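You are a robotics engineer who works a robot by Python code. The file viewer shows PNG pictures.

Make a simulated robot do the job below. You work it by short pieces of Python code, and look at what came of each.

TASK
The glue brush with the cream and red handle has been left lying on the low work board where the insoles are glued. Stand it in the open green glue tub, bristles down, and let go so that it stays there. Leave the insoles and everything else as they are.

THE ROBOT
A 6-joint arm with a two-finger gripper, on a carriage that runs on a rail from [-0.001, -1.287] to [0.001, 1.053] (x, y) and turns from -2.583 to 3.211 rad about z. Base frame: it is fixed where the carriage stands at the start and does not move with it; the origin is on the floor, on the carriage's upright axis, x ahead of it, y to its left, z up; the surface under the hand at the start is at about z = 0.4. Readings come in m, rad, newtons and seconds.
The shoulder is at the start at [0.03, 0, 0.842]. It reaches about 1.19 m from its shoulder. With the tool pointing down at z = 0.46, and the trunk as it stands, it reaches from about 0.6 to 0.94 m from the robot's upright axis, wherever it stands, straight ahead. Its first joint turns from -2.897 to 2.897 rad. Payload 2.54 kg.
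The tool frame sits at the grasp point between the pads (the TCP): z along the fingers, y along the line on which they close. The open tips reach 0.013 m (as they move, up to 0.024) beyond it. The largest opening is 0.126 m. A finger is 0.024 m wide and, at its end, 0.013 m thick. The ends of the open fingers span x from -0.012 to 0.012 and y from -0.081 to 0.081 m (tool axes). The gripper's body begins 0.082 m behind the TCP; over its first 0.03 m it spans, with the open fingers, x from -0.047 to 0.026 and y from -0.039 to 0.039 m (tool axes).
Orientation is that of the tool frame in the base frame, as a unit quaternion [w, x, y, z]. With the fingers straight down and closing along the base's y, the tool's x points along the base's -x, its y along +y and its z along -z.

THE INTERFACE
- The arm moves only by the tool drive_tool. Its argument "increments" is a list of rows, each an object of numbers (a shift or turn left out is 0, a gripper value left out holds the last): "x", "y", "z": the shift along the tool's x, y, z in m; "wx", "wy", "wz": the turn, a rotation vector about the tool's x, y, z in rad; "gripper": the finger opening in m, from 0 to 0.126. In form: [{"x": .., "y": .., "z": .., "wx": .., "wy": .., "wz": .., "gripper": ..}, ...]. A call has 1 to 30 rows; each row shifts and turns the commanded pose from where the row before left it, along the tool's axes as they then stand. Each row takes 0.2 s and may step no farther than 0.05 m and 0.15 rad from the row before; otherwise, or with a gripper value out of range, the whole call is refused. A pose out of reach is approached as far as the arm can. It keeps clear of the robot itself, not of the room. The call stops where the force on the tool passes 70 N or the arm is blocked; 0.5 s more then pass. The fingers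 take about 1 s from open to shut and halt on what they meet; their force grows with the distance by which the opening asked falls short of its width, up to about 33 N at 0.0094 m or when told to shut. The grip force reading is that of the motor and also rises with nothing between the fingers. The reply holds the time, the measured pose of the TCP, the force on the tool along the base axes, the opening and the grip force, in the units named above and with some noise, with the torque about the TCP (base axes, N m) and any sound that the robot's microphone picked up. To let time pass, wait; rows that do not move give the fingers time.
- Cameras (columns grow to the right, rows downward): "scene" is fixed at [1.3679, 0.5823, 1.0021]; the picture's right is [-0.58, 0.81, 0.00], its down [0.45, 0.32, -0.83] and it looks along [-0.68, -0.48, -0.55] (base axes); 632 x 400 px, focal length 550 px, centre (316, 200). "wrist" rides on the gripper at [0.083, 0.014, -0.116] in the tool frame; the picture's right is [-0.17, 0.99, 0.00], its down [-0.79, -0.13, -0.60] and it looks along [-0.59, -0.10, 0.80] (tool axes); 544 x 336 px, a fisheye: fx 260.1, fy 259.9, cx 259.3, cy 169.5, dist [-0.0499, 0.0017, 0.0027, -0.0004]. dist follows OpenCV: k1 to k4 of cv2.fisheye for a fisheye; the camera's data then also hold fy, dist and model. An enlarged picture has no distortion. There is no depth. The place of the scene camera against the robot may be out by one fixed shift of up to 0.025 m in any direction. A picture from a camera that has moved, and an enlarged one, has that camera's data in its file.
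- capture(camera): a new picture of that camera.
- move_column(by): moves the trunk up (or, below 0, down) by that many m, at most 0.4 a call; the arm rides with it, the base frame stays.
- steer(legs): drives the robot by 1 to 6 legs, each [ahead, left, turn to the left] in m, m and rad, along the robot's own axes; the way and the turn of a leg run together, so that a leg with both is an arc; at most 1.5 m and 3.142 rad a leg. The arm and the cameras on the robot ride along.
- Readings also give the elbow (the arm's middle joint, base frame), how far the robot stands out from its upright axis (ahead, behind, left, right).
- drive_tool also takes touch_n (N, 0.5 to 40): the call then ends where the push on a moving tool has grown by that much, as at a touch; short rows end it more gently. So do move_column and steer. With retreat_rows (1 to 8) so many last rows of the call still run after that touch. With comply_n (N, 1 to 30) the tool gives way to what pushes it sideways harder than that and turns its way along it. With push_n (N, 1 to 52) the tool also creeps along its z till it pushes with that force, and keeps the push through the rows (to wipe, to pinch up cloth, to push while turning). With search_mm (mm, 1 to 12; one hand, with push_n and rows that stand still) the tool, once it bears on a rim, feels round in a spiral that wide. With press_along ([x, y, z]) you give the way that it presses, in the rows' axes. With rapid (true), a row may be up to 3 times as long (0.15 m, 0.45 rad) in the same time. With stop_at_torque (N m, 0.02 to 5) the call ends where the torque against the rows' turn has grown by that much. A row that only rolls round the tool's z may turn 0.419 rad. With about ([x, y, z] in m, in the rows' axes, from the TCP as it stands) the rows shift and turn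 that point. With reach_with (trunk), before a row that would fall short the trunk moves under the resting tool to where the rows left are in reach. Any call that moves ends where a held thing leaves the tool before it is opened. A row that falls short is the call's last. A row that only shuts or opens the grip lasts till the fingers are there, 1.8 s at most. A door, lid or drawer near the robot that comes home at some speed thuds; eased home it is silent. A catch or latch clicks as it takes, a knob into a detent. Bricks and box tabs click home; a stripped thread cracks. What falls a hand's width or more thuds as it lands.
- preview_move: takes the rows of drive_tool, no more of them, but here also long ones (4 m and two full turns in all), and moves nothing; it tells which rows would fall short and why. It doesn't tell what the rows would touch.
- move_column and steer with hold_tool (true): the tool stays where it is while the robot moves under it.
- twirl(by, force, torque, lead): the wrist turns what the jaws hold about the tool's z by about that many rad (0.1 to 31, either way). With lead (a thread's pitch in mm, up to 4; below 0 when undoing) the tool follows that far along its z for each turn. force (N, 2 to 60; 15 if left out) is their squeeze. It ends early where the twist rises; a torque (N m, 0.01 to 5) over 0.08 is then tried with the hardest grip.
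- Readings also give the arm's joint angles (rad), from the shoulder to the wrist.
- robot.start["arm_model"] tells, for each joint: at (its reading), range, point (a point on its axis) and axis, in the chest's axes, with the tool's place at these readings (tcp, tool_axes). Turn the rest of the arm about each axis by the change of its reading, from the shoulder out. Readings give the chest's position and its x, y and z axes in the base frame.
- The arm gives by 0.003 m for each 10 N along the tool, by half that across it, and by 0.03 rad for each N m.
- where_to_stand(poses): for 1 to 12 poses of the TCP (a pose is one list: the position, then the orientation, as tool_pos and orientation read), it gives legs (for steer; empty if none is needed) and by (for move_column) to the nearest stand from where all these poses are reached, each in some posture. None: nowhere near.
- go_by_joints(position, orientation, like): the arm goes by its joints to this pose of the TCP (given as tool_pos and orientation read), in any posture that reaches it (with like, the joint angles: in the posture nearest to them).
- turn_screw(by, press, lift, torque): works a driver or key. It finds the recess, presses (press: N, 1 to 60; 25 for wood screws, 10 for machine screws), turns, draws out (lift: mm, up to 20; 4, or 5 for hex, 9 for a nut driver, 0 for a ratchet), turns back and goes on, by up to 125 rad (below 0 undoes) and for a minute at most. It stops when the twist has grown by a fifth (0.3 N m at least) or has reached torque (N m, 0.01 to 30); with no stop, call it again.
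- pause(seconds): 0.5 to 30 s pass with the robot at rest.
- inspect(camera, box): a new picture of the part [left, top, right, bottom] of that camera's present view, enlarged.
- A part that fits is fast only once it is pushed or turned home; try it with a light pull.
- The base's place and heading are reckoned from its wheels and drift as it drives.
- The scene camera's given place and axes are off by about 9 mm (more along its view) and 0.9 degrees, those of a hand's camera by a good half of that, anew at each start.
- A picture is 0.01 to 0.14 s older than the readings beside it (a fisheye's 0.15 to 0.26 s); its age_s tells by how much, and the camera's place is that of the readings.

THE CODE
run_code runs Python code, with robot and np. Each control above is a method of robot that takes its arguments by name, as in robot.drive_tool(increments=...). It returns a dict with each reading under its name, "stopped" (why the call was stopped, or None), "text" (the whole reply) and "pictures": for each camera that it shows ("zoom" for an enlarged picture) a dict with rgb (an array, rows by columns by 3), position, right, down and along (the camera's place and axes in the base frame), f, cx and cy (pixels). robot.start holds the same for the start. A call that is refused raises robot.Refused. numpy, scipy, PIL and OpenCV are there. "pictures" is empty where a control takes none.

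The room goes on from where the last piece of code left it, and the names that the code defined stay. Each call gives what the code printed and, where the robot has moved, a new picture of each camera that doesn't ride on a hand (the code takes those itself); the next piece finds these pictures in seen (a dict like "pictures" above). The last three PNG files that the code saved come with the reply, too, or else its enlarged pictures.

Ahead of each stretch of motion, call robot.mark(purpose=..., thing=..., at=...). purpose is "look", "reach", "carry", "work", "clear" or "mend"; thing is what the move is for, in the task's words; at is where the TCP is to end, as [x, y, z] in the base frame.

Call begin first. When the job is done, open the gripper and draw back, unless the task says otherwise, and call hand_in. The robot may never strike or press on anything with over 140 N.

Request:
begin()

```text
The code runs in /workdir/runs/start0.
time: 0.0
tool_pos: [0.6007, 0.3281, 0.7664]
orientation: [0.0, 0.0, 1.0, 0.0]
ft_force: [-0.5, -0.2, 0.9]
ft_torque: [0.01, -0.02, 0.0]
grip_width: 0.1248
grasp_force: 0.1
joint angles: [-0.522, 0.504, 0.0, 2.169, 0.0, 1.571, 0.52]
elbow: [0.2187, 0.1059, 1.2377]
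trunk travel left (down, up): [-0.063, 0.427]
robot x, y, heading: [0.0021, 0.0016, -0.005]
stands out: [0.652, 0.238, 1.283, 1.517]
chest position: [-0.0001, 0.0004, 0.8424]
chest axes: [[1.0, 0.0, 0.0], [0.0, 1.0, 0.0], [0.0, 0.0, 1.0]]
at 0 s; pictures: scene
```

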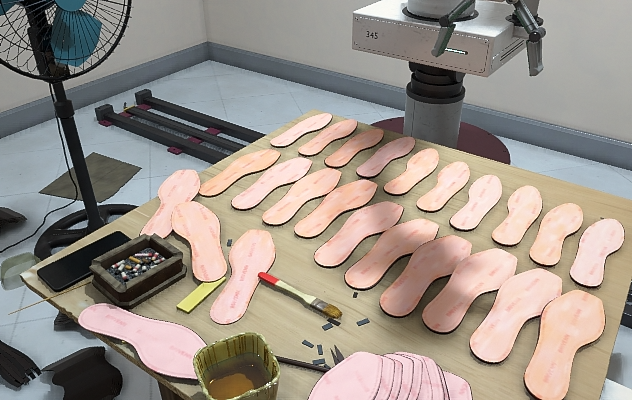

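```python
from PIL import Image
import cv2
print(robot.start.keys())
print(robot.start['arm_model'])
for k,v in robot.start['pictures'].items():
    print(k,{a:b for a,b in v.items() if a!='rgb'})
def save(p,name,scale=1):
    im=Image.fromarray(p['rgb'])
    if scale!=1: im=im.resize((int(im.width*scale),int(im.height*scale)),Image.LANCZOS)
    im.save(name)
def meta(p): return {a:b for a,b in p.items() if a!='rgb'}
r=robot.capture(camera='wrist'); w0=r['pictures']['wrist']; print(meta(w0)); save(w0,'w0.png',2)
r=robot.inspect(camera='scene',box=[240,250,360,330]); z1=r['pictures']['zoom']; print(meta(z1),z1['rgb'].shape); save(z1,'z1.png')
r=robot.inspect(camera='scene',box=[175,315,305,400]); z2=r['pictures']['zoom']; print(meta(z2)); save(z2,'z2.png')
```

```text
dict_keys(['stopped', 'text', 'time', 'tool_pos', 'orientation', 'ft_force', 'ft_torque', 'grip_width', 'grasp_force', 'joint angles', 'elbow', 'trunk travel left (down, up)', 'robot x, y, heading', 'stands out', 'chest position', 'chest axes', 'pictures', 'arm_model'])
{'at': [-0.52098, 0.50405, 0.0, 2.1691, 0.0, 1.5708, 0.52098], 'range': [[-2.86234, 2.86234], [-0.90757, 1.46608], [0.0, 0.0], [0.48869, 2.9147], [-2.86234, 2.86234], [-2.00713, 2.00713], [-3.00197, 3.00197]], 'point': [[0.03, 0.0, -0.178], [0.03, 0.0, 0.0], [0.0862, 0.0323, 0.1175], [0.2173, 0.1075, 0.3916], [0.5132, 0.2773, 0.1591], [0.5999, 0.3271, 0.1591], [0.5999, 0.3271, 0.0941]], 'axis': [[0.0, 0.0, -1.0], [0.0, 0.0, 0.0], [0.0, 0.0, 0.0], [0.0, 0.0, 0.0], [0.8673, 0.4978, 0.0], [-0.4977, 0.8673, 0.0], [0.0001, 0.0, -1.0]], 'slides': [False, False, False, False, False, False, False], 'tcp': [0.5999, 0.3271, -0.0766], 'tool_axes': [[-1.0, -0.0001, -0.0001], [-0.0001, 1.0, 0.0], [0.0001, 0.0, -1.0]]}
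scene {'position': array([1.3679, 0.5823, 1.0021]), 'right': array([-0.5809,  0.814 ,  0.    ]), 'down': array([ 0.4508,  0.3216, -0.8327]), 'along': array([-0.6778, -0.4837, -0.5537]), 'f': 549.5, 'cx': 316.0, 'cy': 200.0, 'age_s': 0.09}
wrist {'position': array([0.5167, 0.3398, 0.8813]), 'right': array([1.661e-01, 9.861e-01, 4.000e-04]), 'down': array([ 0.7908, -0.1335,  0.5973]), 'along': array([ 0.5891, -0.099 , -0.8019]), 'f': 260.1, 'cx': 259.3, 'cy': 169.5, 'fy': 259.9, 'dist': array([-0.0499,  0.0017,  0.0027, -0.0004]), 'model': 'fisheye', 'age_s': 0.196}
{'position': array([0.5167, 0.3398, 0.8813]), 'right': array([1.661e-01, 9.861e-01, 4.000e-04]), 'down': array([ 0.7908, -0.1335,  0.5973]), 'along': array([ 0.5891, -0.099 , -0.8019]), 'f': 260.1, 'cx': 259.3, 'cy': 169.5, 'fy': 259.9, 'dist': array([-0.0499,  0.0017,  0.0027, -0.0004]), 'model': 'fisheye', 'age_s': 0.196}
{'position': array([1.3679, 0.5823, 1.0021]), 'right': array([-0.5809,  0.814 ,  0.    ]), 'down': array([ 0.4508,  0.3216, -0.8327]), 'along': array([-0.6778, -0.4837, -0.5537]), 'f': 2747.5, 'cx': 396.0, 'cy': -250.0, 'age_s': 0.09} (400, 632, 3)
{'position': array([1.3679, 0.5823, 1.0021]), 'right': array([-0.5809,  0.814 ,  0.    ]), 'down': array([ 0.4508,  0.3216, -0.8327]), 'along': array([-0.6778, -0.4837, -0.5537]), 'f': 2585.9, 'cx': 673.6, 'cy': -541.2, 'age_s': 0.09}
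at 0 s; pictures: w0.png, z1.png, z2.png
```

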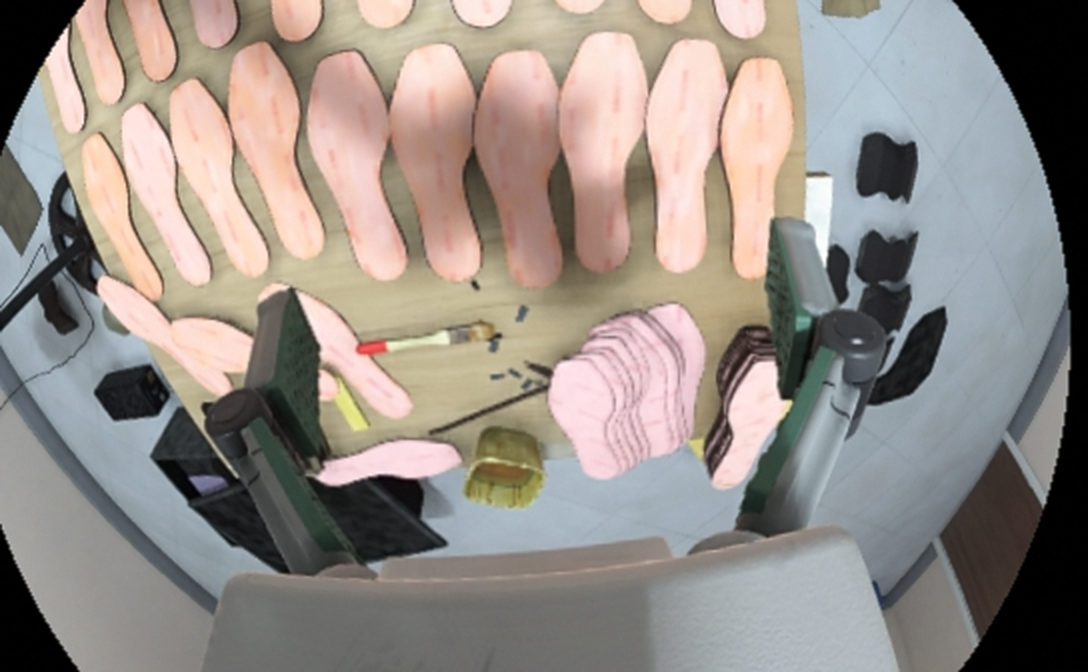

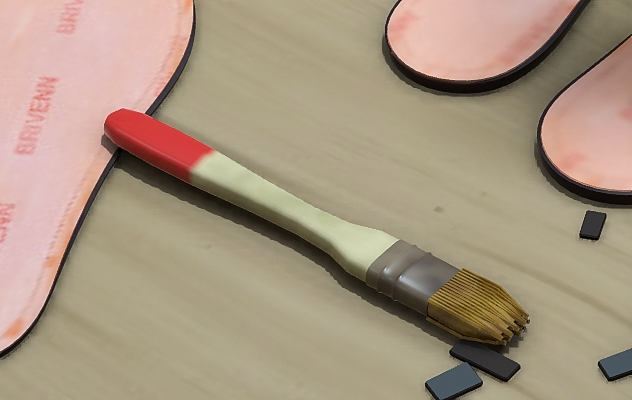

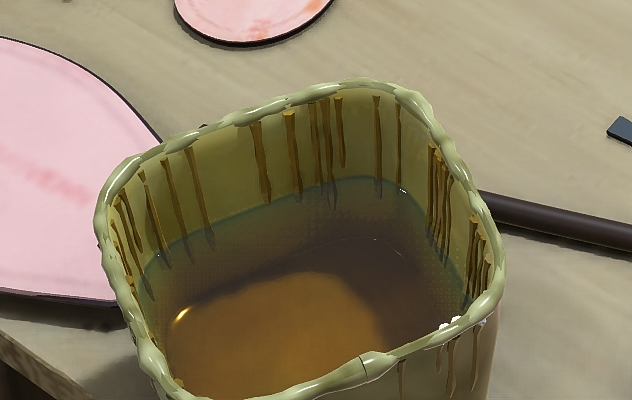

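```python
r=robot.inspect(camera='wrist',box=[165,140,265,200]); z3=r['pictures']['zoom']; print(meta(z3),z3['rgb'].shape); save(z3,'z3.png',2)
r=robot.inspect(camera='wrist',box=[205,200,305,262]); z4=r['pictures']['zoom']; print(meta(z4)); save(z4,'z4.png',2)
s0=robot.capture(camera='scene')['pictures']['scene']; save(s0,'s0.png',2)
```

```text
{'position': array([0.5167, 0.3398, 0.8813]), 'right': array([1.661e-01, 9.861e-01, 4.000e-04]), 'down': array([ 0.7908, -0.1335,  0.5973]), 'along': array([ 0.5891, -0.099 , -0.8019]), 'f': 1337.9, 'cx': 514.0, 'cy': 269.3, 'age_s': 0.196} (544, 544, 3)
{'position': array([0.5167, 0.3398, 0.8813]), 'right': array([1.661e-01, 9.861e-01, 4.000e-04]), 'down': array([ 0.7908, -0.1335,  0.5973]), 'along': array([ 0.5891, -0.099 , -0.8019]), 'f': 1324.0, 'cx': 295.7, 'cy': -58.5, 'age_s': 0.196}
at 0 s; pictures: z3.png, z4.png, s0.png
```

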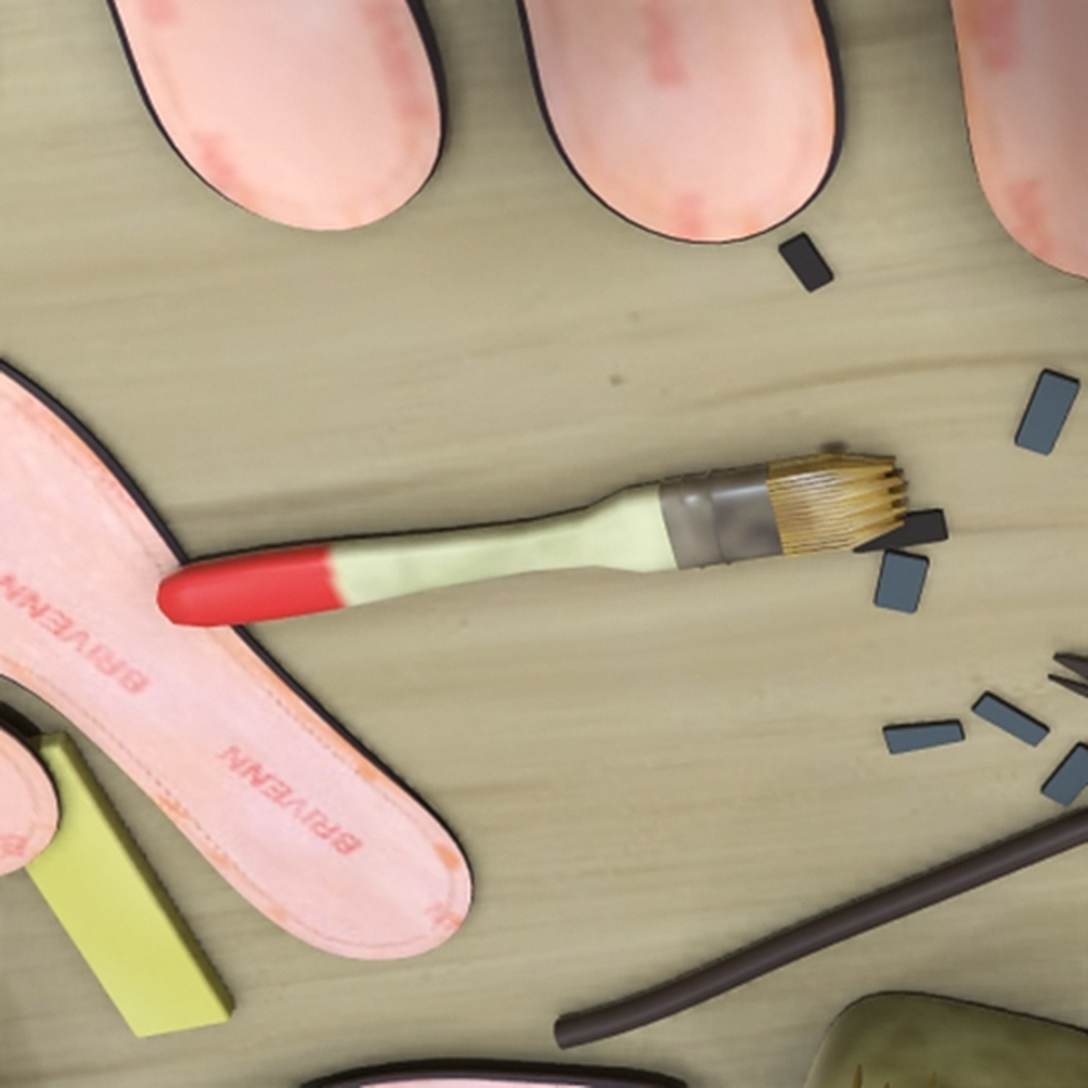

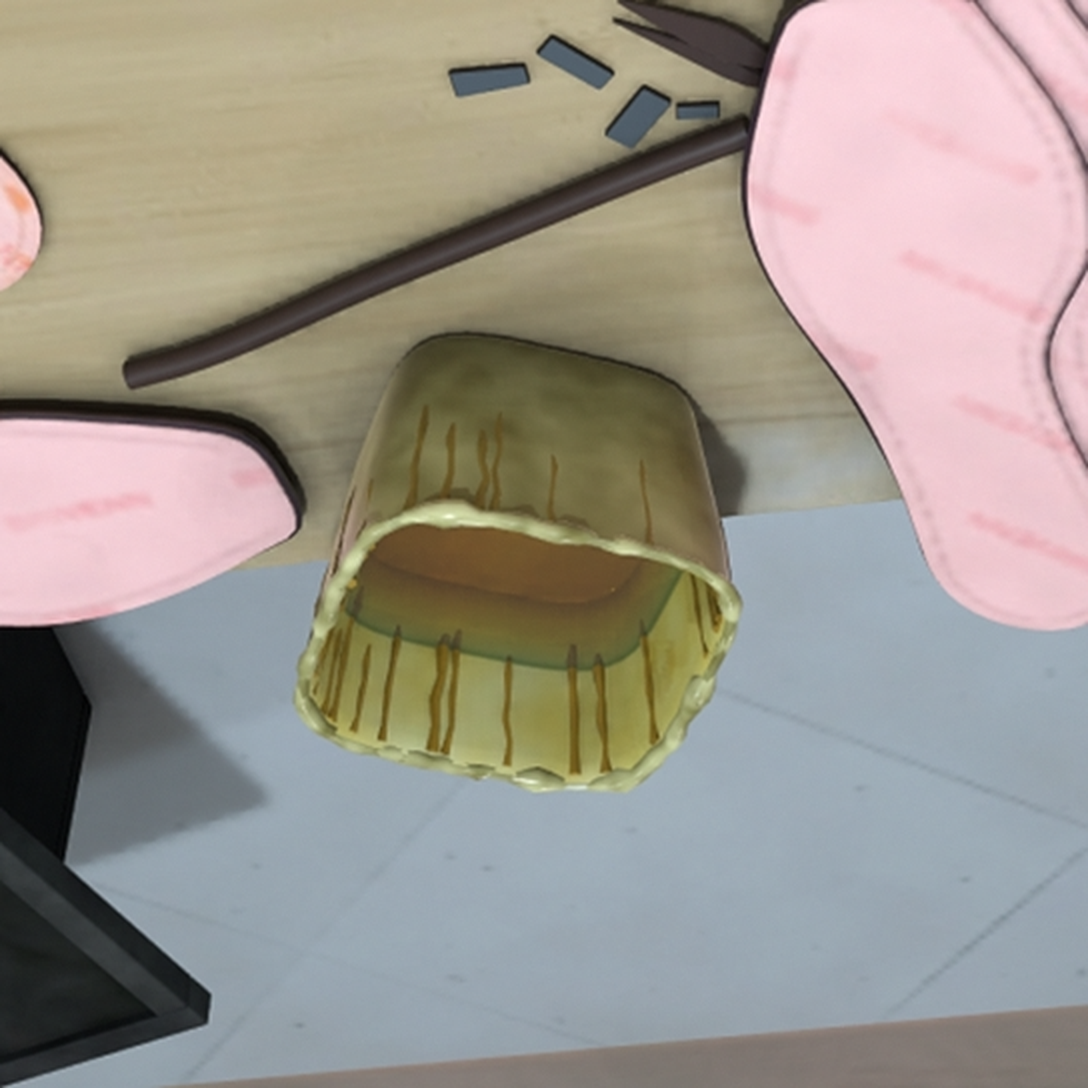

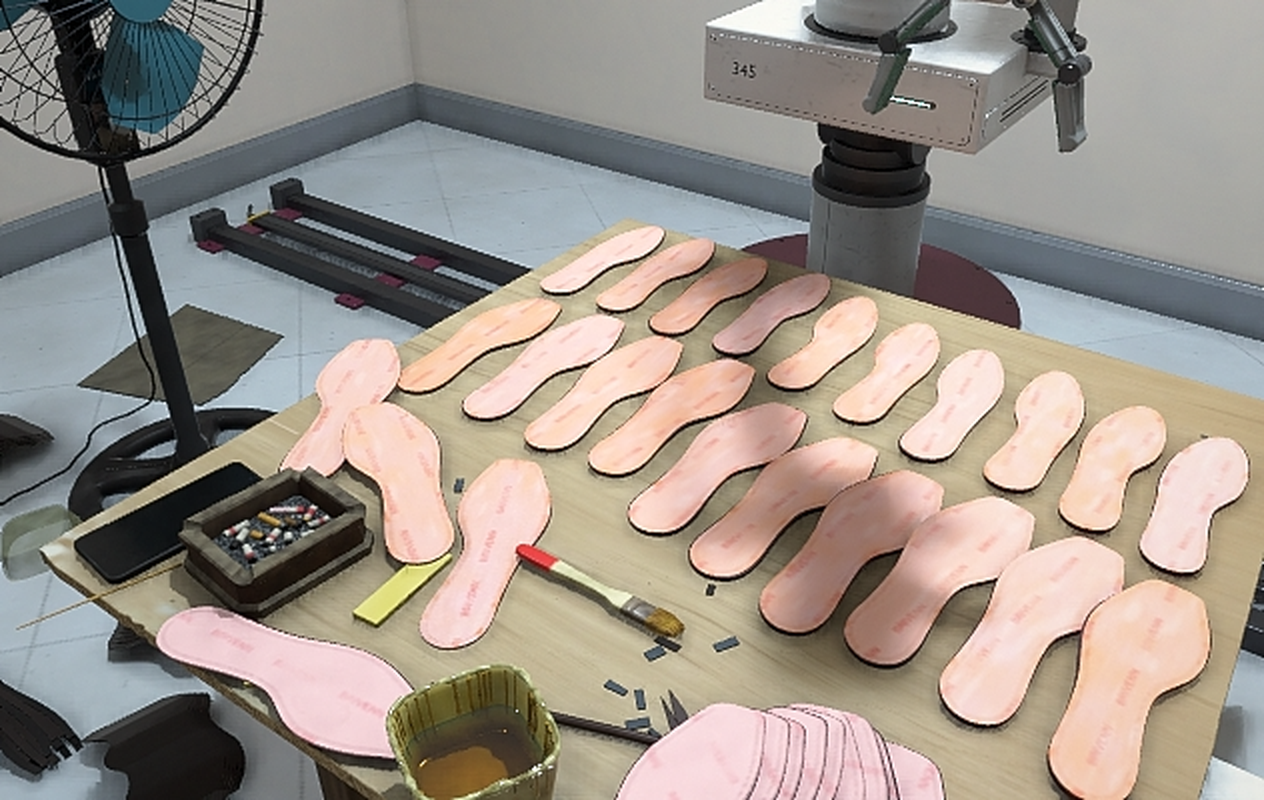

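```python
def ray(p,u,v):
    if p.get('model')=='fisheye':
        K=np.array([[p['f'],0,p['cx']],[0,p['fy'],p['cy']],[0,0,1.]])
        x,y=cv2.fisheye.undistortPoints(np.array([[[u,v]]],float),K,np.array(p['dist'],float))[0,0]
    else:
        x=(u-p['cx'])/p['f']; y=(v-p['cy'])/p['f']
    d=p['along']+x*p['right']+y*p['down']
    return np.array(p['position'],float),d/np.linalg.norm(d)
def tri(*rays):
    A=np.zeros((3,3));b=np.zeros(3)
    for o,d in rays:
        M=np.eye(3)-np.outer(d,d);A+=M;b+=M@o
    X=np.linalg.solve(A,b)
    return X,[round(float(np.linalg.norm(np.cross(X-o,d))),4) for o,d in rays]
def onz(p,u,v,z):
    o,d=ray(p,u,v); return o+d*(z-o[2])/d[2]
def proj(p,X):
    d=np.array(X)-p['position']; c=np.array([d@p['right'],d@p['down'],d@p['along']])
    if p.get('model')=='fisheye':
        K=np.array([[p['f'],0,p['cx']],[0,p['fy'],p['cy']],[0,0,1.]])
        return cv2.fisheye.projectPoints(c.reshape(1,1,3),np.zeros(3),np.zeros(3),K,np.array(p['dist'],float))[0][0,0]
    return np.array([p['cx']+p['f']*c[0]/c[2],p['cy']+p['f']*c[1]/c[2]])
np.set_printoptions(precision=4,suppress=True)
pairs={'redtip':((106,122),(160,600)),'redcream':((202,163),(335,577)),'ferr':((383,255),(669,524)),'ferr2':((445,285),(774,508)),'tip':((520,330),(905,492)),'chip':((593,224),(806,262)),'blue':((454,381),(902,582)),'knot':((438,209),(616,380))}
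for k,(a,b) in pairs.items():
    print(k,tri(ray(z1,*a),ray(z3,b[0]/2,b[1]/2)), onz(z1,*a,0.4), onz(z3,b[0]/2,b[1]/2,0.4))
for z in (0.46,0.47,0.48,0.49,0.5):
    print(z,[onz(z2,u,v,z)[:2] for u,v in [(110,190),(390,85),(497,280),(180,410)]])
    print(z,[onz(z4,u/2,v/2,z)[:2] for u,v in [(303,710),(400,520),(730,595),(630,783)]])
print([onz(z4,u/2,v/2,0.4) for u,v in [(420,345),(460,333),(560,348),(670,378),(692,400)]])
```

```text
redtip (array([0.8558, 0.0881, 0.3912]), [0.0095, 0.0095]) [0.8661 0.107  0.4   ] [0.8545 0.0822 0.4   ]
redcream (array([0.8553, 0.1299, 0.3932]), [0.0086, 0.0086]) [0.8632 0.1452 0.4   ] [0.8548 0.1237 0.4   ]
ferr (array([0.8558, 0.2057, 0.3919]), [0.0059, 0.0059]) [0.8634 0.2173 0.4   ] [0.8529 0.202  0.4   ]
ferr2 (array([0.8557, 0.2297, 0.392 ]), [0.0055, 0.0055]) [0.8629 0.2403 0.4   ] [0.8525 0.2261 0.4   ]
tip (array([0.8574, 0.2591, 0.3907]), [0.0051, 0.0051]) [0.8654 0.2694 0.4   ] [0.8531 0.2557 0.4   ]
chip (array([0.7989, 0.2488, 0.3841]), [0.0052, 0.0052]) [0.8139 0.263  0.4   ] [0.7918 0.2467 0.4   ]
blue (array([0.8842, 0.253 , 0.3881]), [0.0052, 0.0052]) [0.8938 0.2649 0.4   ] [0.8776 0.2501 0.4   ]
knot (array([0.8211, 0.2021, 0.3835]), [0.0066, 0.0066]) [0.8366 0.2194 0.4   ] [0.8137 0.2002 0.4   ]
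0.46 [array([1.0768, 0.1906]), array([1.0055, 0.227 ]), array([1.0399, 0.2926]), array([1.1151, 0.254 ])]
0.46 [array([1.0767, 0.17  ]), array([1.0078, 0.2103]), array([1.0491, 0.2851]), array([1.1219, 0.2483])]
0.47 [array([1.0822, 0.1979]), array([1.0122, 0.2335]), array([1.046, 0.298]), array([1.1197, 0.2601])]
0.47 [array([1.0634, 0.174 ]), array([0.9962, 0.2133]), array([1.0365, 0.2864]), array([1.1075, 0.2505])]
0.48 [array([1.0876, 0.2051]), array([1.0189, 0.2401]), array([1.052 , 0.3033]), array([1.1244, 0.2661])]
0.48 [array([1.0501, 0.178 ]), array([0.9845, 0.2164]), array([1.0239, 0.2877]), array([1.0932, 0.2527])]
0.49 [array([1.0929, 0.2123]), array([1.0256, 0.2466]), array([1.0581, 0.3087]), array([1.1291, 0.2722])]
0.49 [array([1.0368, 0.1821]), array([0.9728, 0.2195]), array([1.0112, 0.289 ]), array([1.0788, 0.2549])]
0.5 [array([1.0983, 0.2195]), array([1.0323, 0.2532]), array([1.0641, 0.314 ]), array([1.1337, 0.2782])]
0.5 [array([1.0235, 0.1861]), array([0.9612, 0.2226]), array([0.9986, 0.2903]), array([1.0644, 0.257 ])]
[array([1.0108, 0.2114, 0.4   ]), array([1.0082, 0.2226, 0.4   ]), array([1.018 , 0.2472, 0.4   ]), array([1.034 , 0.2738, 0.4   ]), array([1.0433, 0.2783, 0.4   ])]
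at 0 s; pictures: none, as the robot has not moved
```

```python
from scipy.spatial.transform import Rotation as Rot, Slerp
def q2R(q): return Rot.from_quat([q[1],q[2],q[3],q[0]]).as_matrix()
def R2q(R):
    x,y,z,w=Rot.from_matrix(R).as_quat(); return [float(w),float(x),float(y),float(z)]
def Rgrasp(a,yaw=0):
    ca,sa=np.cos(a),np.sin(a)
    return Rot.from_euler('z',yaw).as_matrix()@np.array([[0,ca,sa],[1,0,0],[0,sa,-ca]]).T
def Rplace(t,psi):
    st,ct=np.sin(t),np.cos(t)
    return Rot.from_euler('z',psi).as_matrix()@np.array([[-ct,0,-st],[0,1,0],[st,0,-ct]]).T
def rows_from(poses,p,R,grips=None):
    rows=[]
    for i,(p1,R1) in enumerate(poses):
        d=R.T@(np.array(p1)-p); w=Rot.from_matrix(R.T@R1).as_rotvec()
        row=dict(x=float(d[0]),y=float(d[1]),z=float(d[2]),wx=float(w[0]),wy=float(w[1]),wz=float(w[2]))
        if grips is not None and grips[i] is not None: row['gripper']=float(grips[i])
        rows.append(row); p=np.array(p1);R=R1
    return rows
def line(p0,R0,p1,R1,n,ease=False):
    sl=Slerp([0,1],Rot.from_matrix([R0,R1])); out=[]
    for i in range(1,n+1):
        s=i/n
        if ease: s=0.5*s+0.5*(3*s*s-2*s**3)
        out.append((np.array(p0)+(np.array(p1)-np.array(p0))*s,sl(s).as_matrix()))
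    return out
p0=np.array(robot.start['tool_pos']);R0=q2R(robot.start['orientation'])
a=np.radians(45)
Rg=Rgrasp(a); pg=np.array([0.854,0.12,0.42]); ppre=np.array([0.854,0.085,0.50])
Rp=Rplace(np.radians(55),np.radians(-29)); pp=np.array([1.02,0.25,0.54]); pup=pp+[0,0,0.10]
print(robot.where_to_stand(poses=[list(map(float,p))+R2q(R) for p,R in [(ppre,Rg),(pg,Rg),(pup,Rp),(pp,Rp)]])['text'])
poses=line(p0,R0,ppre,Rg,8)+line(ppre,Rg,pg,Rg,2)+line(pg,Rg,pg+[0,0,.1],Rg,2)+line(pg+[0,0,.1],Rg,pup,Rp,10)+line(pup,Rp,pp,Rp,2)
print(robot.preview_move(increments=rows_from(poses,p0,R0))['text'])
r=robot.inspect(camera='scene',box=[420,0,560,90]); z5=r['pictures']['zoom']; print(meta(z5)); save(z5,'z5.png',2)
for s in (-1,1):
    for yy in (0.0624,0.0754,0.081):
        print([proj(z5,p0+R0@np.array([xx,s*yy,0.013]))*2 for xx in (-.012,.012)])
```

```text
legs: []
by: 0.0
every row is in reach
{'position': array([1.3679, 0.5823, 1.0021]), 'right': array([-0.5809,  0.814 ,  0.    ]), 'down': array([ 0.4508,  0.3216, -0.8327]), 'along': array([-0.6778, -0.4837, -0.5537]), 'f': 2442.2, 'cx': -457.3, 'cy': 888.9, 'age_s': 0.09}
[array([186.6503, 346.832 ]), array([247.9237, 310.7295])]
[array([114.2016, 332.7127]), array([176.4363, 297.1635])]
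[array([ 83.3389, 326.6979]), array([145.9763, 291.3833])]
[array([944.6051, 494.5477]), array([994.5013, 452.4049])]
[array([1030.7083,  511.3281]), array([1079.1598,  468.4702])]
[array([1068.254 ,  518.6452]), array([1116.0658,  475.4737])]
at 0 s; pictures: scene, z5.png
```

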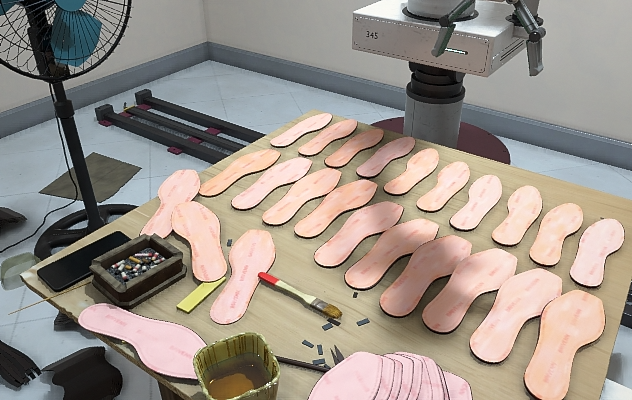

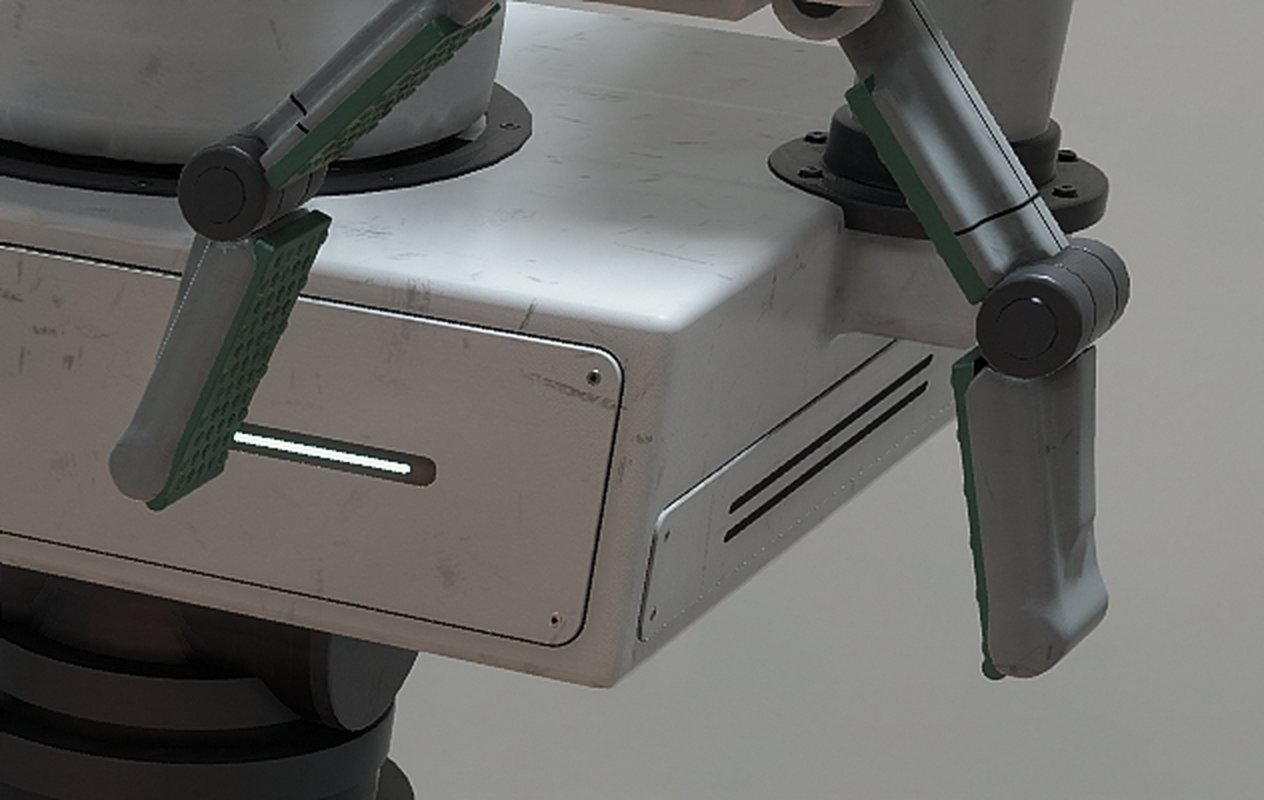

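```python
ppre=np.array([0.854,0.10,0.49])
n=16
poses=line(p0,R0,ppre,Rg,n,ease=True)
grips=[None]*n; grips[5]=0.05
robot.mark(purpose='reach',thing='glue brush',at=[float(v) for v in ppre])
r1=robot.drive_tool(increments=rows_from(poses,p0,R0,grips)); print(r1['text'])
import time; time.sleep(0.4)
w1=robot.capture(camera='wrist')['pictures']['wrist']; print(meta(w1)); save(w1,'w1.png',2)
```

```text
time: 3.9
tool_pos: [0.8543, 0.0992, 0.4895]
orientation: [-0.269, 0.653, 0.654, 0.271]
ft_force: [0.5, 0.3, -0.6]
ft_torque: [0.03, -0.01, 0.02]
grip_width: 0.0489
grasp_force: 0.1
joint angles: [0.082, 1.33, 0.0, 2.358, 0.784, 1.625, 1.511]
elbow: [0.4642, -0.0368, 0.9499]
joints allow a turn about the tool's z of: [1.396, -4.363]
trunk travel left (down, up): [-0.063, 0.427]
robot x, y, heading: [0.0021, 0.0016, -0.005]
stands out: [0.906, 0.237, 1.283, 1.517]
chest position: [-0.0001, 0.0004, 0.8424]
chest axes: [[1.0, 0.0, 0.0], [0.0, 1.0, 0.0], [0.0, 0.0, 1.0]]
{'position': array([0.8672, 0.0759, 0.6293]), 'right': array([ 0.9864, -0.119 , -0.1134]), 'down': array([-0.1343, -0.9812, -0.1388]), 'along': array([-0.0947,  0.1522, -0.9838]), 'f': 260.1, 'cx': 259.3, 'cy': 169.5, 'fy': 259.9, 'dist': array([-0.0499,  0.0017,  0.0027, -0.0004]), 'model': 'fisheye', 'age_s': 0.196}
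at 4 s; pictures: scene, w1.png
```

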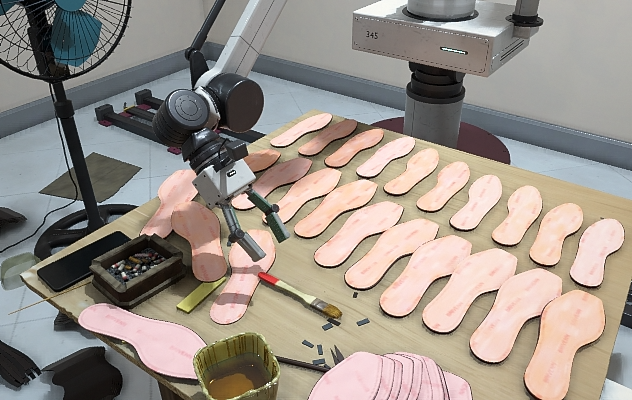

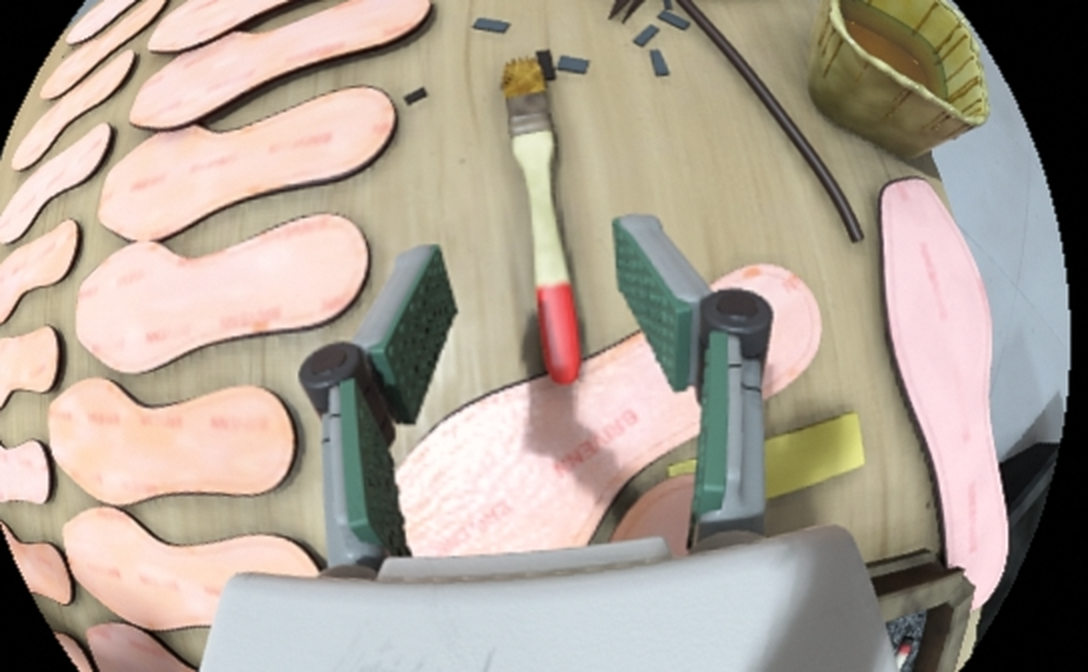

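```python
z6=robot.inspect(camera='wrist',box=[170,0,370,200])['pictures']['zoom']; print(meta(z6)); save(z6,'z6.png',2)
z7=robot.inspect(camera='wrist',box=[385,0,515,130])['pictures']['zoom']; print(meta(z7)); save(z7,'z7.png',2)
z8=robot.inspect(camera='scene',box=[170,190,400,385])['pictures']['zoom']; print(meta(z8)); save(z8,'z8.png',2)
```

```text
{'position': array([0.8672, 0.0759, 0.6293]), 'right': array([ 0.9864, -0.119 , -0.1134]), 'down': array([-0.1343, -0.9812, -0.1388]), 'along': array([-0.0947,  0.1522, -0.9838]), 'f': 539.7, 'cx': 237.9, 'cy': 471.9, 'age_s': 0.196}
{'position': array([0.8672, 0.0759, 0.6293]), 'right': array([ 0.9864, -0.119 , -0.1134]), 'down': array([-0.1343, -0.9812, -0.1388]), 'along': array([-0.0947,  0.1522, -0.9838]), 'f': 275.4, 'cx': -46.8, 'cy': 590.5, 'age_s': 0.196}
{'position': array([1.3679, 0.5823, 1.0021]), 'right': array([-0.5809,  0.814 ,  0.    ]), 'down': array([ 0.4508,  0.3216, -0.8327]), 'along': array([-0.6778, -0.4837, -0.5537]), 'f': 1127.2, 'cx': 379.6, 'cy': 20.5, 'age_s': 0.057}
at 4 s; pictures: z6.png, z7.png, z8.png
```

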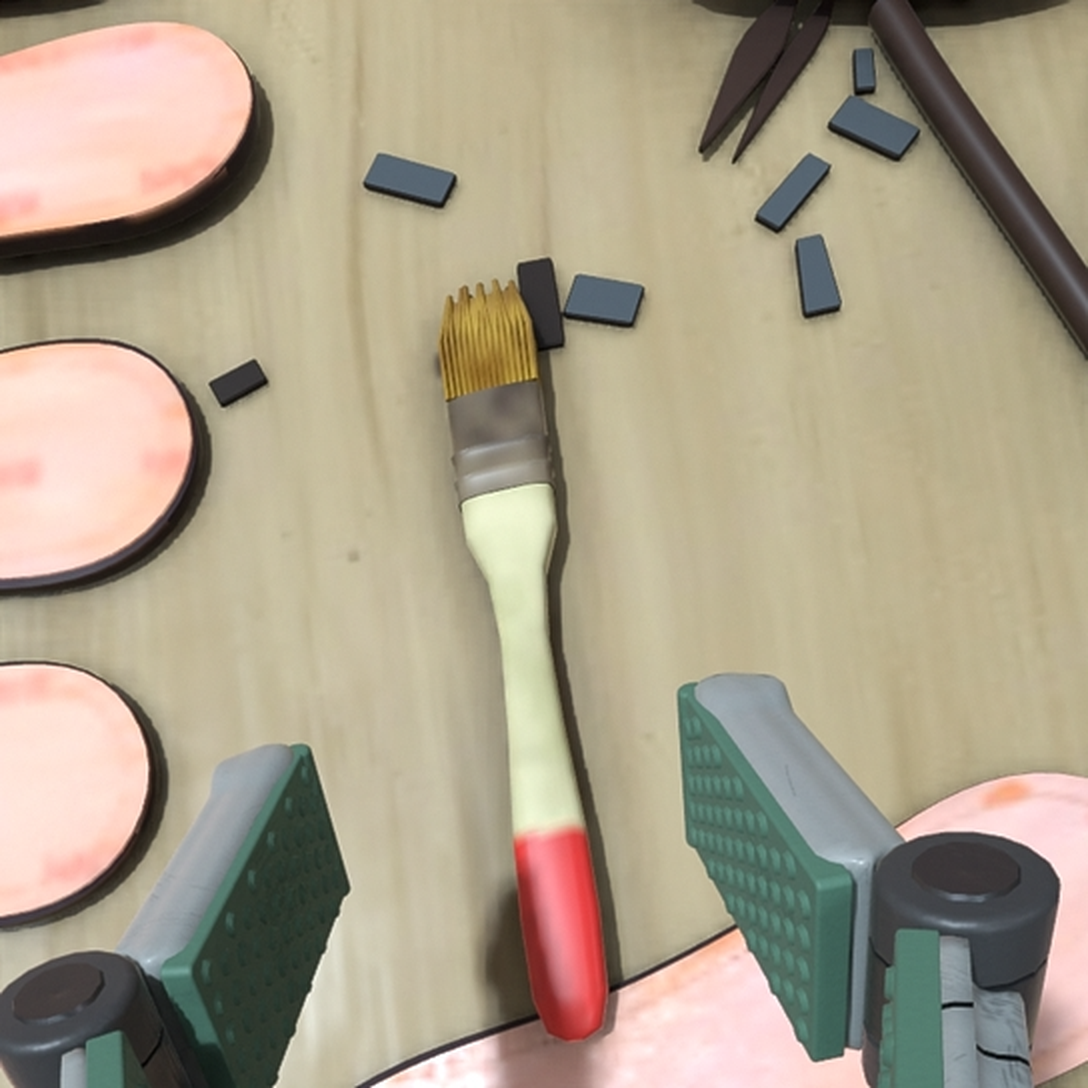

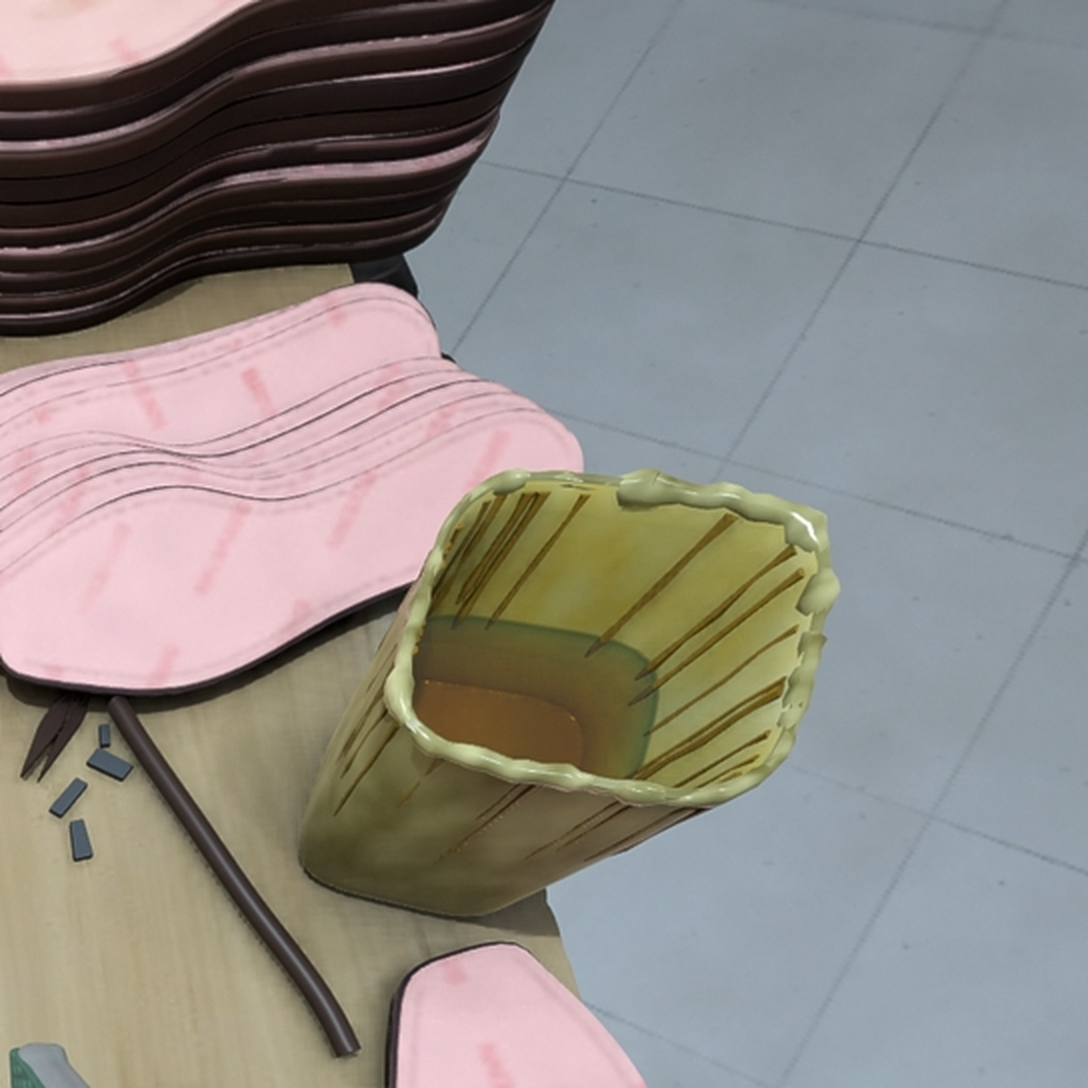

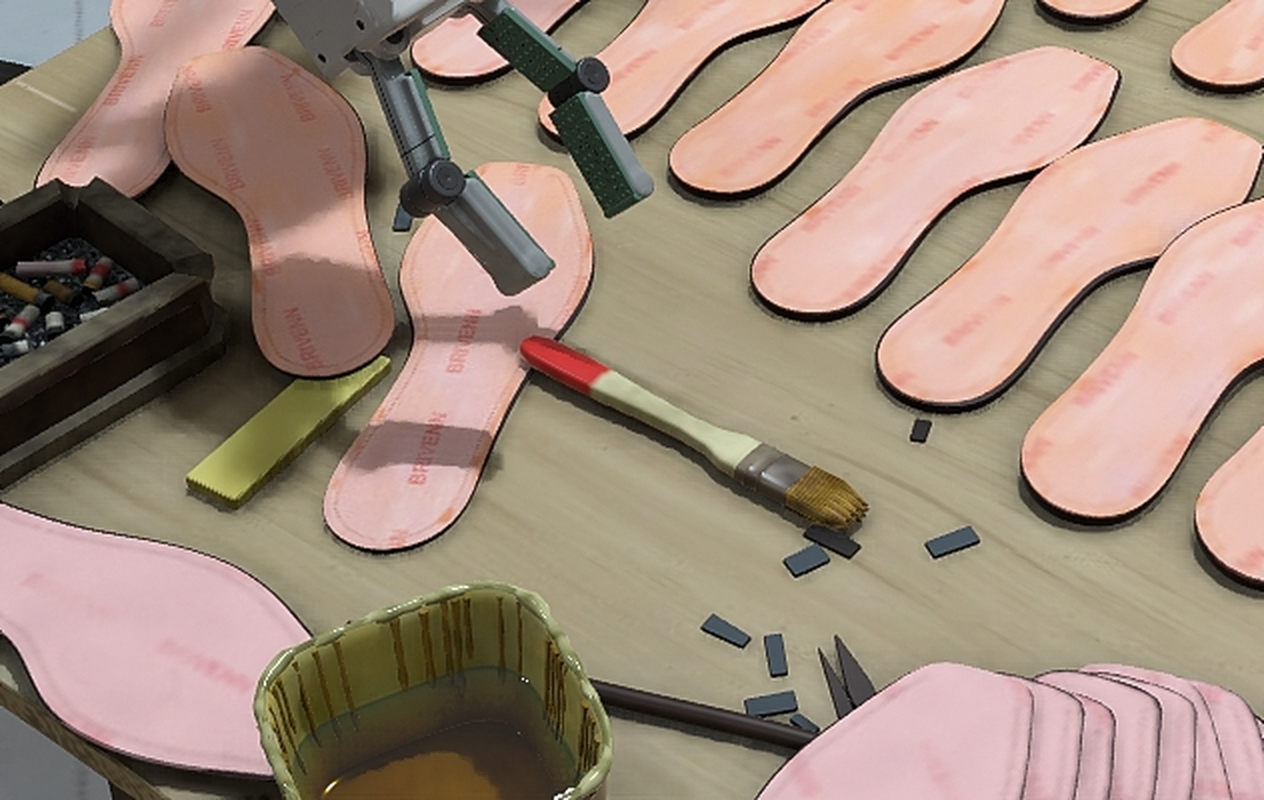

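```python
from scipy.optimize import least_squares
p1=np.array(r1['tool_pos']);R1=q2R(r1['orientation'])
H=lambda u,v:(u/2,v/2)
obs={
'A':[(z3,H(806,262)),(z6,H(238,382)),(z8,H(921,430))],
'B':[(z3,H(902,582)),(z6,H(604,299)),(z8,H(806,559))],
'C':[(z3,H(1047,412)),(z6,H(410,179)),(z8,H(952,541))],
'D':[(z3,H(923,737)),(z6,H(818,275)),(z8,H(726,630))],
'E':[(z3,H(1010,719)),(z6,H(793,191)),(z8,H(776,654))],
'F':[(z4,H(638,117)),(z6,H(874,127)),(z8,H(771,702))],
'knot':[(z3,H(616,380)),(z6,H(353,555)),(z8,H(796,418))],
'redcream':[(z3,H(335,577)),(z6,H(549,833)),(z1,(204,160))],
'ferr':[(z3,H(669,526)),(z6,H(506,488)),(z1,(383,255))],
'ferr2':[(z3,H(774,510)),(z6,H(492,388)),(z1,(445,285))],
'tip':[(z3,H(906,490)),(z6,H(480,284)),(z1,(521,332))],
'redtip':[(z3,H(158,600)),(z6,H(571,1040)),(z1,(106,120))],
'y1':[(z3,H(138,1036)),(w1,H(863,462)),(z8,H(187,480))],
'y2':[(z3,H(230,1020)),(w1,H(857,413)),(z8,H(235,502))],
'stick':[(z4,H(128,373)),(z7,H(346,1050))],
}
names=list(obs)
def corr(p,c):
    B=np.array([p['right'],p['down'],p['along']]).T
    U,_,Vt=np.linalg.svd(B);B=U@Vt
    B2=B@Rot.from_rotvec(c[3:]).as_matrix()
    q=dict(p);q['position']=np.array(p['position'])+B@c[:3];q['right'],q['down'],q['along']=B2.T
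    return q
isscene=lambda p:abs(p['position'][0]-1.3679)<1e-3
def unpack(x): return x[:6],x[6:12],x[12],x[13],x[14],x[15:].reshape(-1,3)
def res(x):
    cw,cs,zb,hw,tz,P=unpack(x);out=[]
    C=lambda p:corr(p,cs if isscene(p) else cw)
    def add(p,uv,X,s=0.0006):
        q=C(p);o,d=ray(q,*uv);out.extend(np.cross(X-o,d)/s)
    for k,X in zip(names,P):
        for p,uv in obs[k]: add(p,uv,X,0.0006 if k in 'ABCDEF' or k=='knot' else 0.0015)
        if k in list('ABCDEF'): out.append((X[2]-zb-0.002)/0.0006)
        if k=='knot': out.append((X[2]-zb)/0.0006)
    g=0.0489/2
    for p,uv,t in [(z6,H(306,745),(hw,-g,tz)),(z6,H(350,888),(-hw,-g,tz)),(z6,H(679,688),(hw,g,tz)),(z6,H(686,840),(-hw,g,tz)),(z8,H(607,218),(-hw,-g,tz)),(z8,H(641,198),(hw,-g,tz)),(z8,H(555,266),(hw,g,tz))]:
        add(p,uv,p1+R1@np.array(t),0.001)
    g=0.1248/2
    for p,uv,t in [(z5,H(158,510),(-hw,-g,.013)),(z5,H(224,472),(hw,-g,.013)),(z5,H(986,678),(-hw,g,.013))]:
        add(p,uv,p0+R0@np.array(t),0.0015)
    out.extend(cw[:3]/0.003);out.extend(cw[3:]/0.006);out.extend(cs[:3]/0.018);out.extend(cs[3:]/0.011)
    out.append((hw-0.011)/0.001);out.append((tz-0.023)/0.001)
    return np.array(out)
x0=np.r_[np.zeros(12),0.4,0.011,0.023,np.concatenate([tri(*[ray(p,*uv) for p,uv in obs[k]])[0] for k in names])]
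sol=least_squares(res,x0,x_scale=0.01)
cw,cs,zb,hw,tz,P=unpack(sol.x)
sd=np.sqrt(np.diag(np.linalg.inv(sol.jac.T@sol.jac)))
print(sol.cost,len(sol.fun),cw,cs,zb,sd[12],hw,tz)
PT=dict(zip(names,P))
for k in names: print(k,PT[k])
C=lambda p:corr(p,cs if isscene(p) else cw)
# tub rim
rim4=[(303,700),(320,625),(350,560),(400,520),(455,512),(540,530),(630,548),(700,572),(733,605),(710,680),(670,745),(625,783),(540,778),(450,768),(370,750),(320,728)]
rim7=[(398,695),(410,630),(435,560),(465,505),(510,480),(580,478),(650,485),(730,497),(800,520),(822,590),(808,670),(788,740),(750,782),(690,798),(600,788),(520,770),(435,745)]
rim2=[(102,220),(125,172),(180,142),(250,113),(320,90),(370,86),(415,103),(450,155),(485,220),(497,270),(475,315),(420,345),(370,365),(300,395),(150,355),(120,285)]
for z in np.arange(0.46,0.50,0.005):
    o=[]
    for p,pts in [(z4,[H(*a) for a in rim4]),(z7,[H(*a) for a in rim7]),(z2,rim2)]:
        Q=np.array([onz(C(p),u,v,z)[:2] for u,v in pts])
        rc=cv2.minAreaRect((Q*1000).astype(np.float32)); o.append(np.round(np.r_[rc[0],rc[1],rc[2]],0))
    print(round(z,3),*o)
print([onz(C(z4),*H(u,v),zb) for u,v in [(405,358),(420,345),(460,333),(560,348),(670,378),(692,400)]])
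print([onz(C(z7),*H(u,v),zb) for u,v in [(301,850),(310,875),(350,895),(420,910),(480,916),(510,905)]])
```

```text
57.80461119830572 183 [-0.0038  0.0056  0.0072 -0.0044  0.0015 -0.0015] [-0.0022 -0.0164 -0.0324  0.005  -0.01    0.0084] 0.39871175408035003 0.000842166977195354 0.011666444209472935 0.022265797531168925
A [0.8015 0.2426 0.4003]
B [0.8868 0.2456 0.4007]
C [0.8468 0.2855 0.4004]
D [0.9329 0.2417 0.4009]
E [0.9311 0.263  0.4007]
F [0.9506 0.2749 0.401 ]
knot [0.8238 0.1962 0.3989]
redcream [0.8588 0.1238 0.4091]
ferr [0.8592 0.1996 0.4074]
ferr2 [0.8589 0.2235 0.4072]
tip [0.8597 0.2524 0.4038]
redtip [0.8592 0.0817 0.407 ]
y1 [0.9954 0.025  0.4054]
y2 [0.9935 0.0496 0.4057]
stick [1.0128 0.1317 0.4056]
0.46 [1075.  224.  101.  100.   63.] [1073.  233.  104.  102.   61.] [1058.  219.   98.   98.   63.]
0.465 [1068.  225.   99.   98.   63.] [1067.  228.  100.   99.   61.] [1061.  223.   98.   97.   63.]
0.47 [1062.  226.   98.   97.   63.] [1060.  223.   97.   96.   61.] [1064.  226.   97.   96.   63.]
0.475 [1055.  228.   97.   96.   63.] [1054.  218.   94.   93.   61.] [1067.  229.   96.   95.   63.]
0.48 [1049.  229.   96.   95.   63.] [1047.  213.   91.   90.   61.] [1070.  232.   95.   94.   63.]
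0.485 [1042.  230.   95.   94.   63.] [1041.  208.   88.   87.   61.] [1072.  236.   94.   93.   63.]
0.49 [1035.  232.   93.   92.   63.] [1034.  203.   84.   83.   61.] [1075.  239.   93.   93.   63.]
0.495 [1029.  233.   92.   91.   63.] [1028.  198.   81.   80.   61.] [1078.  242.   92.   92.   63.]
[array([1.0265, 0.2019, 0.3987]), array([1.0223, 0.2068, 0.3987]), array([1.0196, 0.218 , 0.3987]), array([1.0295, 0.2427, 0.3987]), array([1.0455, 0.2693, 0.3987]), array([1.0549, 0.2739, 0.3987])]
[array([1.0192, 0.2202, 0.3987]), array([1.0202, 0.2086, 0.3987]), array([1.033 , 0.197 , 0.3987]), array([1.0566, 0.1857, 0.3987]), array([1.0769, 0.1791, 0.3987]), array([1.0883, 0.1816, 0.3987])]
at 4 s; pictures: none, as the robot has not moved
```

```python
pg=np.array([0.859,0.112,0.4262])
robot.mark(purpose='reach',thing='glue brush',at=[float(v) for v in pg])
r2=robot.drive_tool(increments=rows_from(line(ppre,Rg,pg,Rg,8,ease=True),ppre,Rg),touch_n=4); print(r2['text'])
z9=robot.inspect(camera='wrist',box=[160,10,370,220])['pictures']['zoom']; save(z9,'z9.png',2)
z10=robot.inspect(camera='scene',box=[225,235,355,330])['pictures']['zoom']; save(z10,'z10.png',2)
```

```text
time: 7.0
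tool_pos: [0.8573, 0.1103, 0.4248]
orientation: [-0.269, 0.653, 0.654, 0.271]
ft_force: [0.3, -0.3, 0.2]
ft_torque: [0.01, -0.03, 0.02]
grip_width: 0.0489
grasp_force: 0.1
joint angles: [0.068, 1.459, 0.0, 2.382, 0.784, 1.616, 1.522]
elbow: [0.4727, -0.0291, 0.8951]
joints allow a turn about the tool's z of: [1.396, -4.538]
trunk travel left (down, up): [-0.063, 0.427]
robot x, y, heading: [0.0021, 0.0016, -0.005]
stands out: [0.909, 0.238, 1.283, 1.517]
chest position: [-0.0001, 0.0004, 0.8424]
chest axes: [[1.0, 0.0, 0.0], [0.0, 1.0, 0.0], [0.0, 0.0, 1.0]]
at 7 s; pictures: scene, z9.png, z10.png
```

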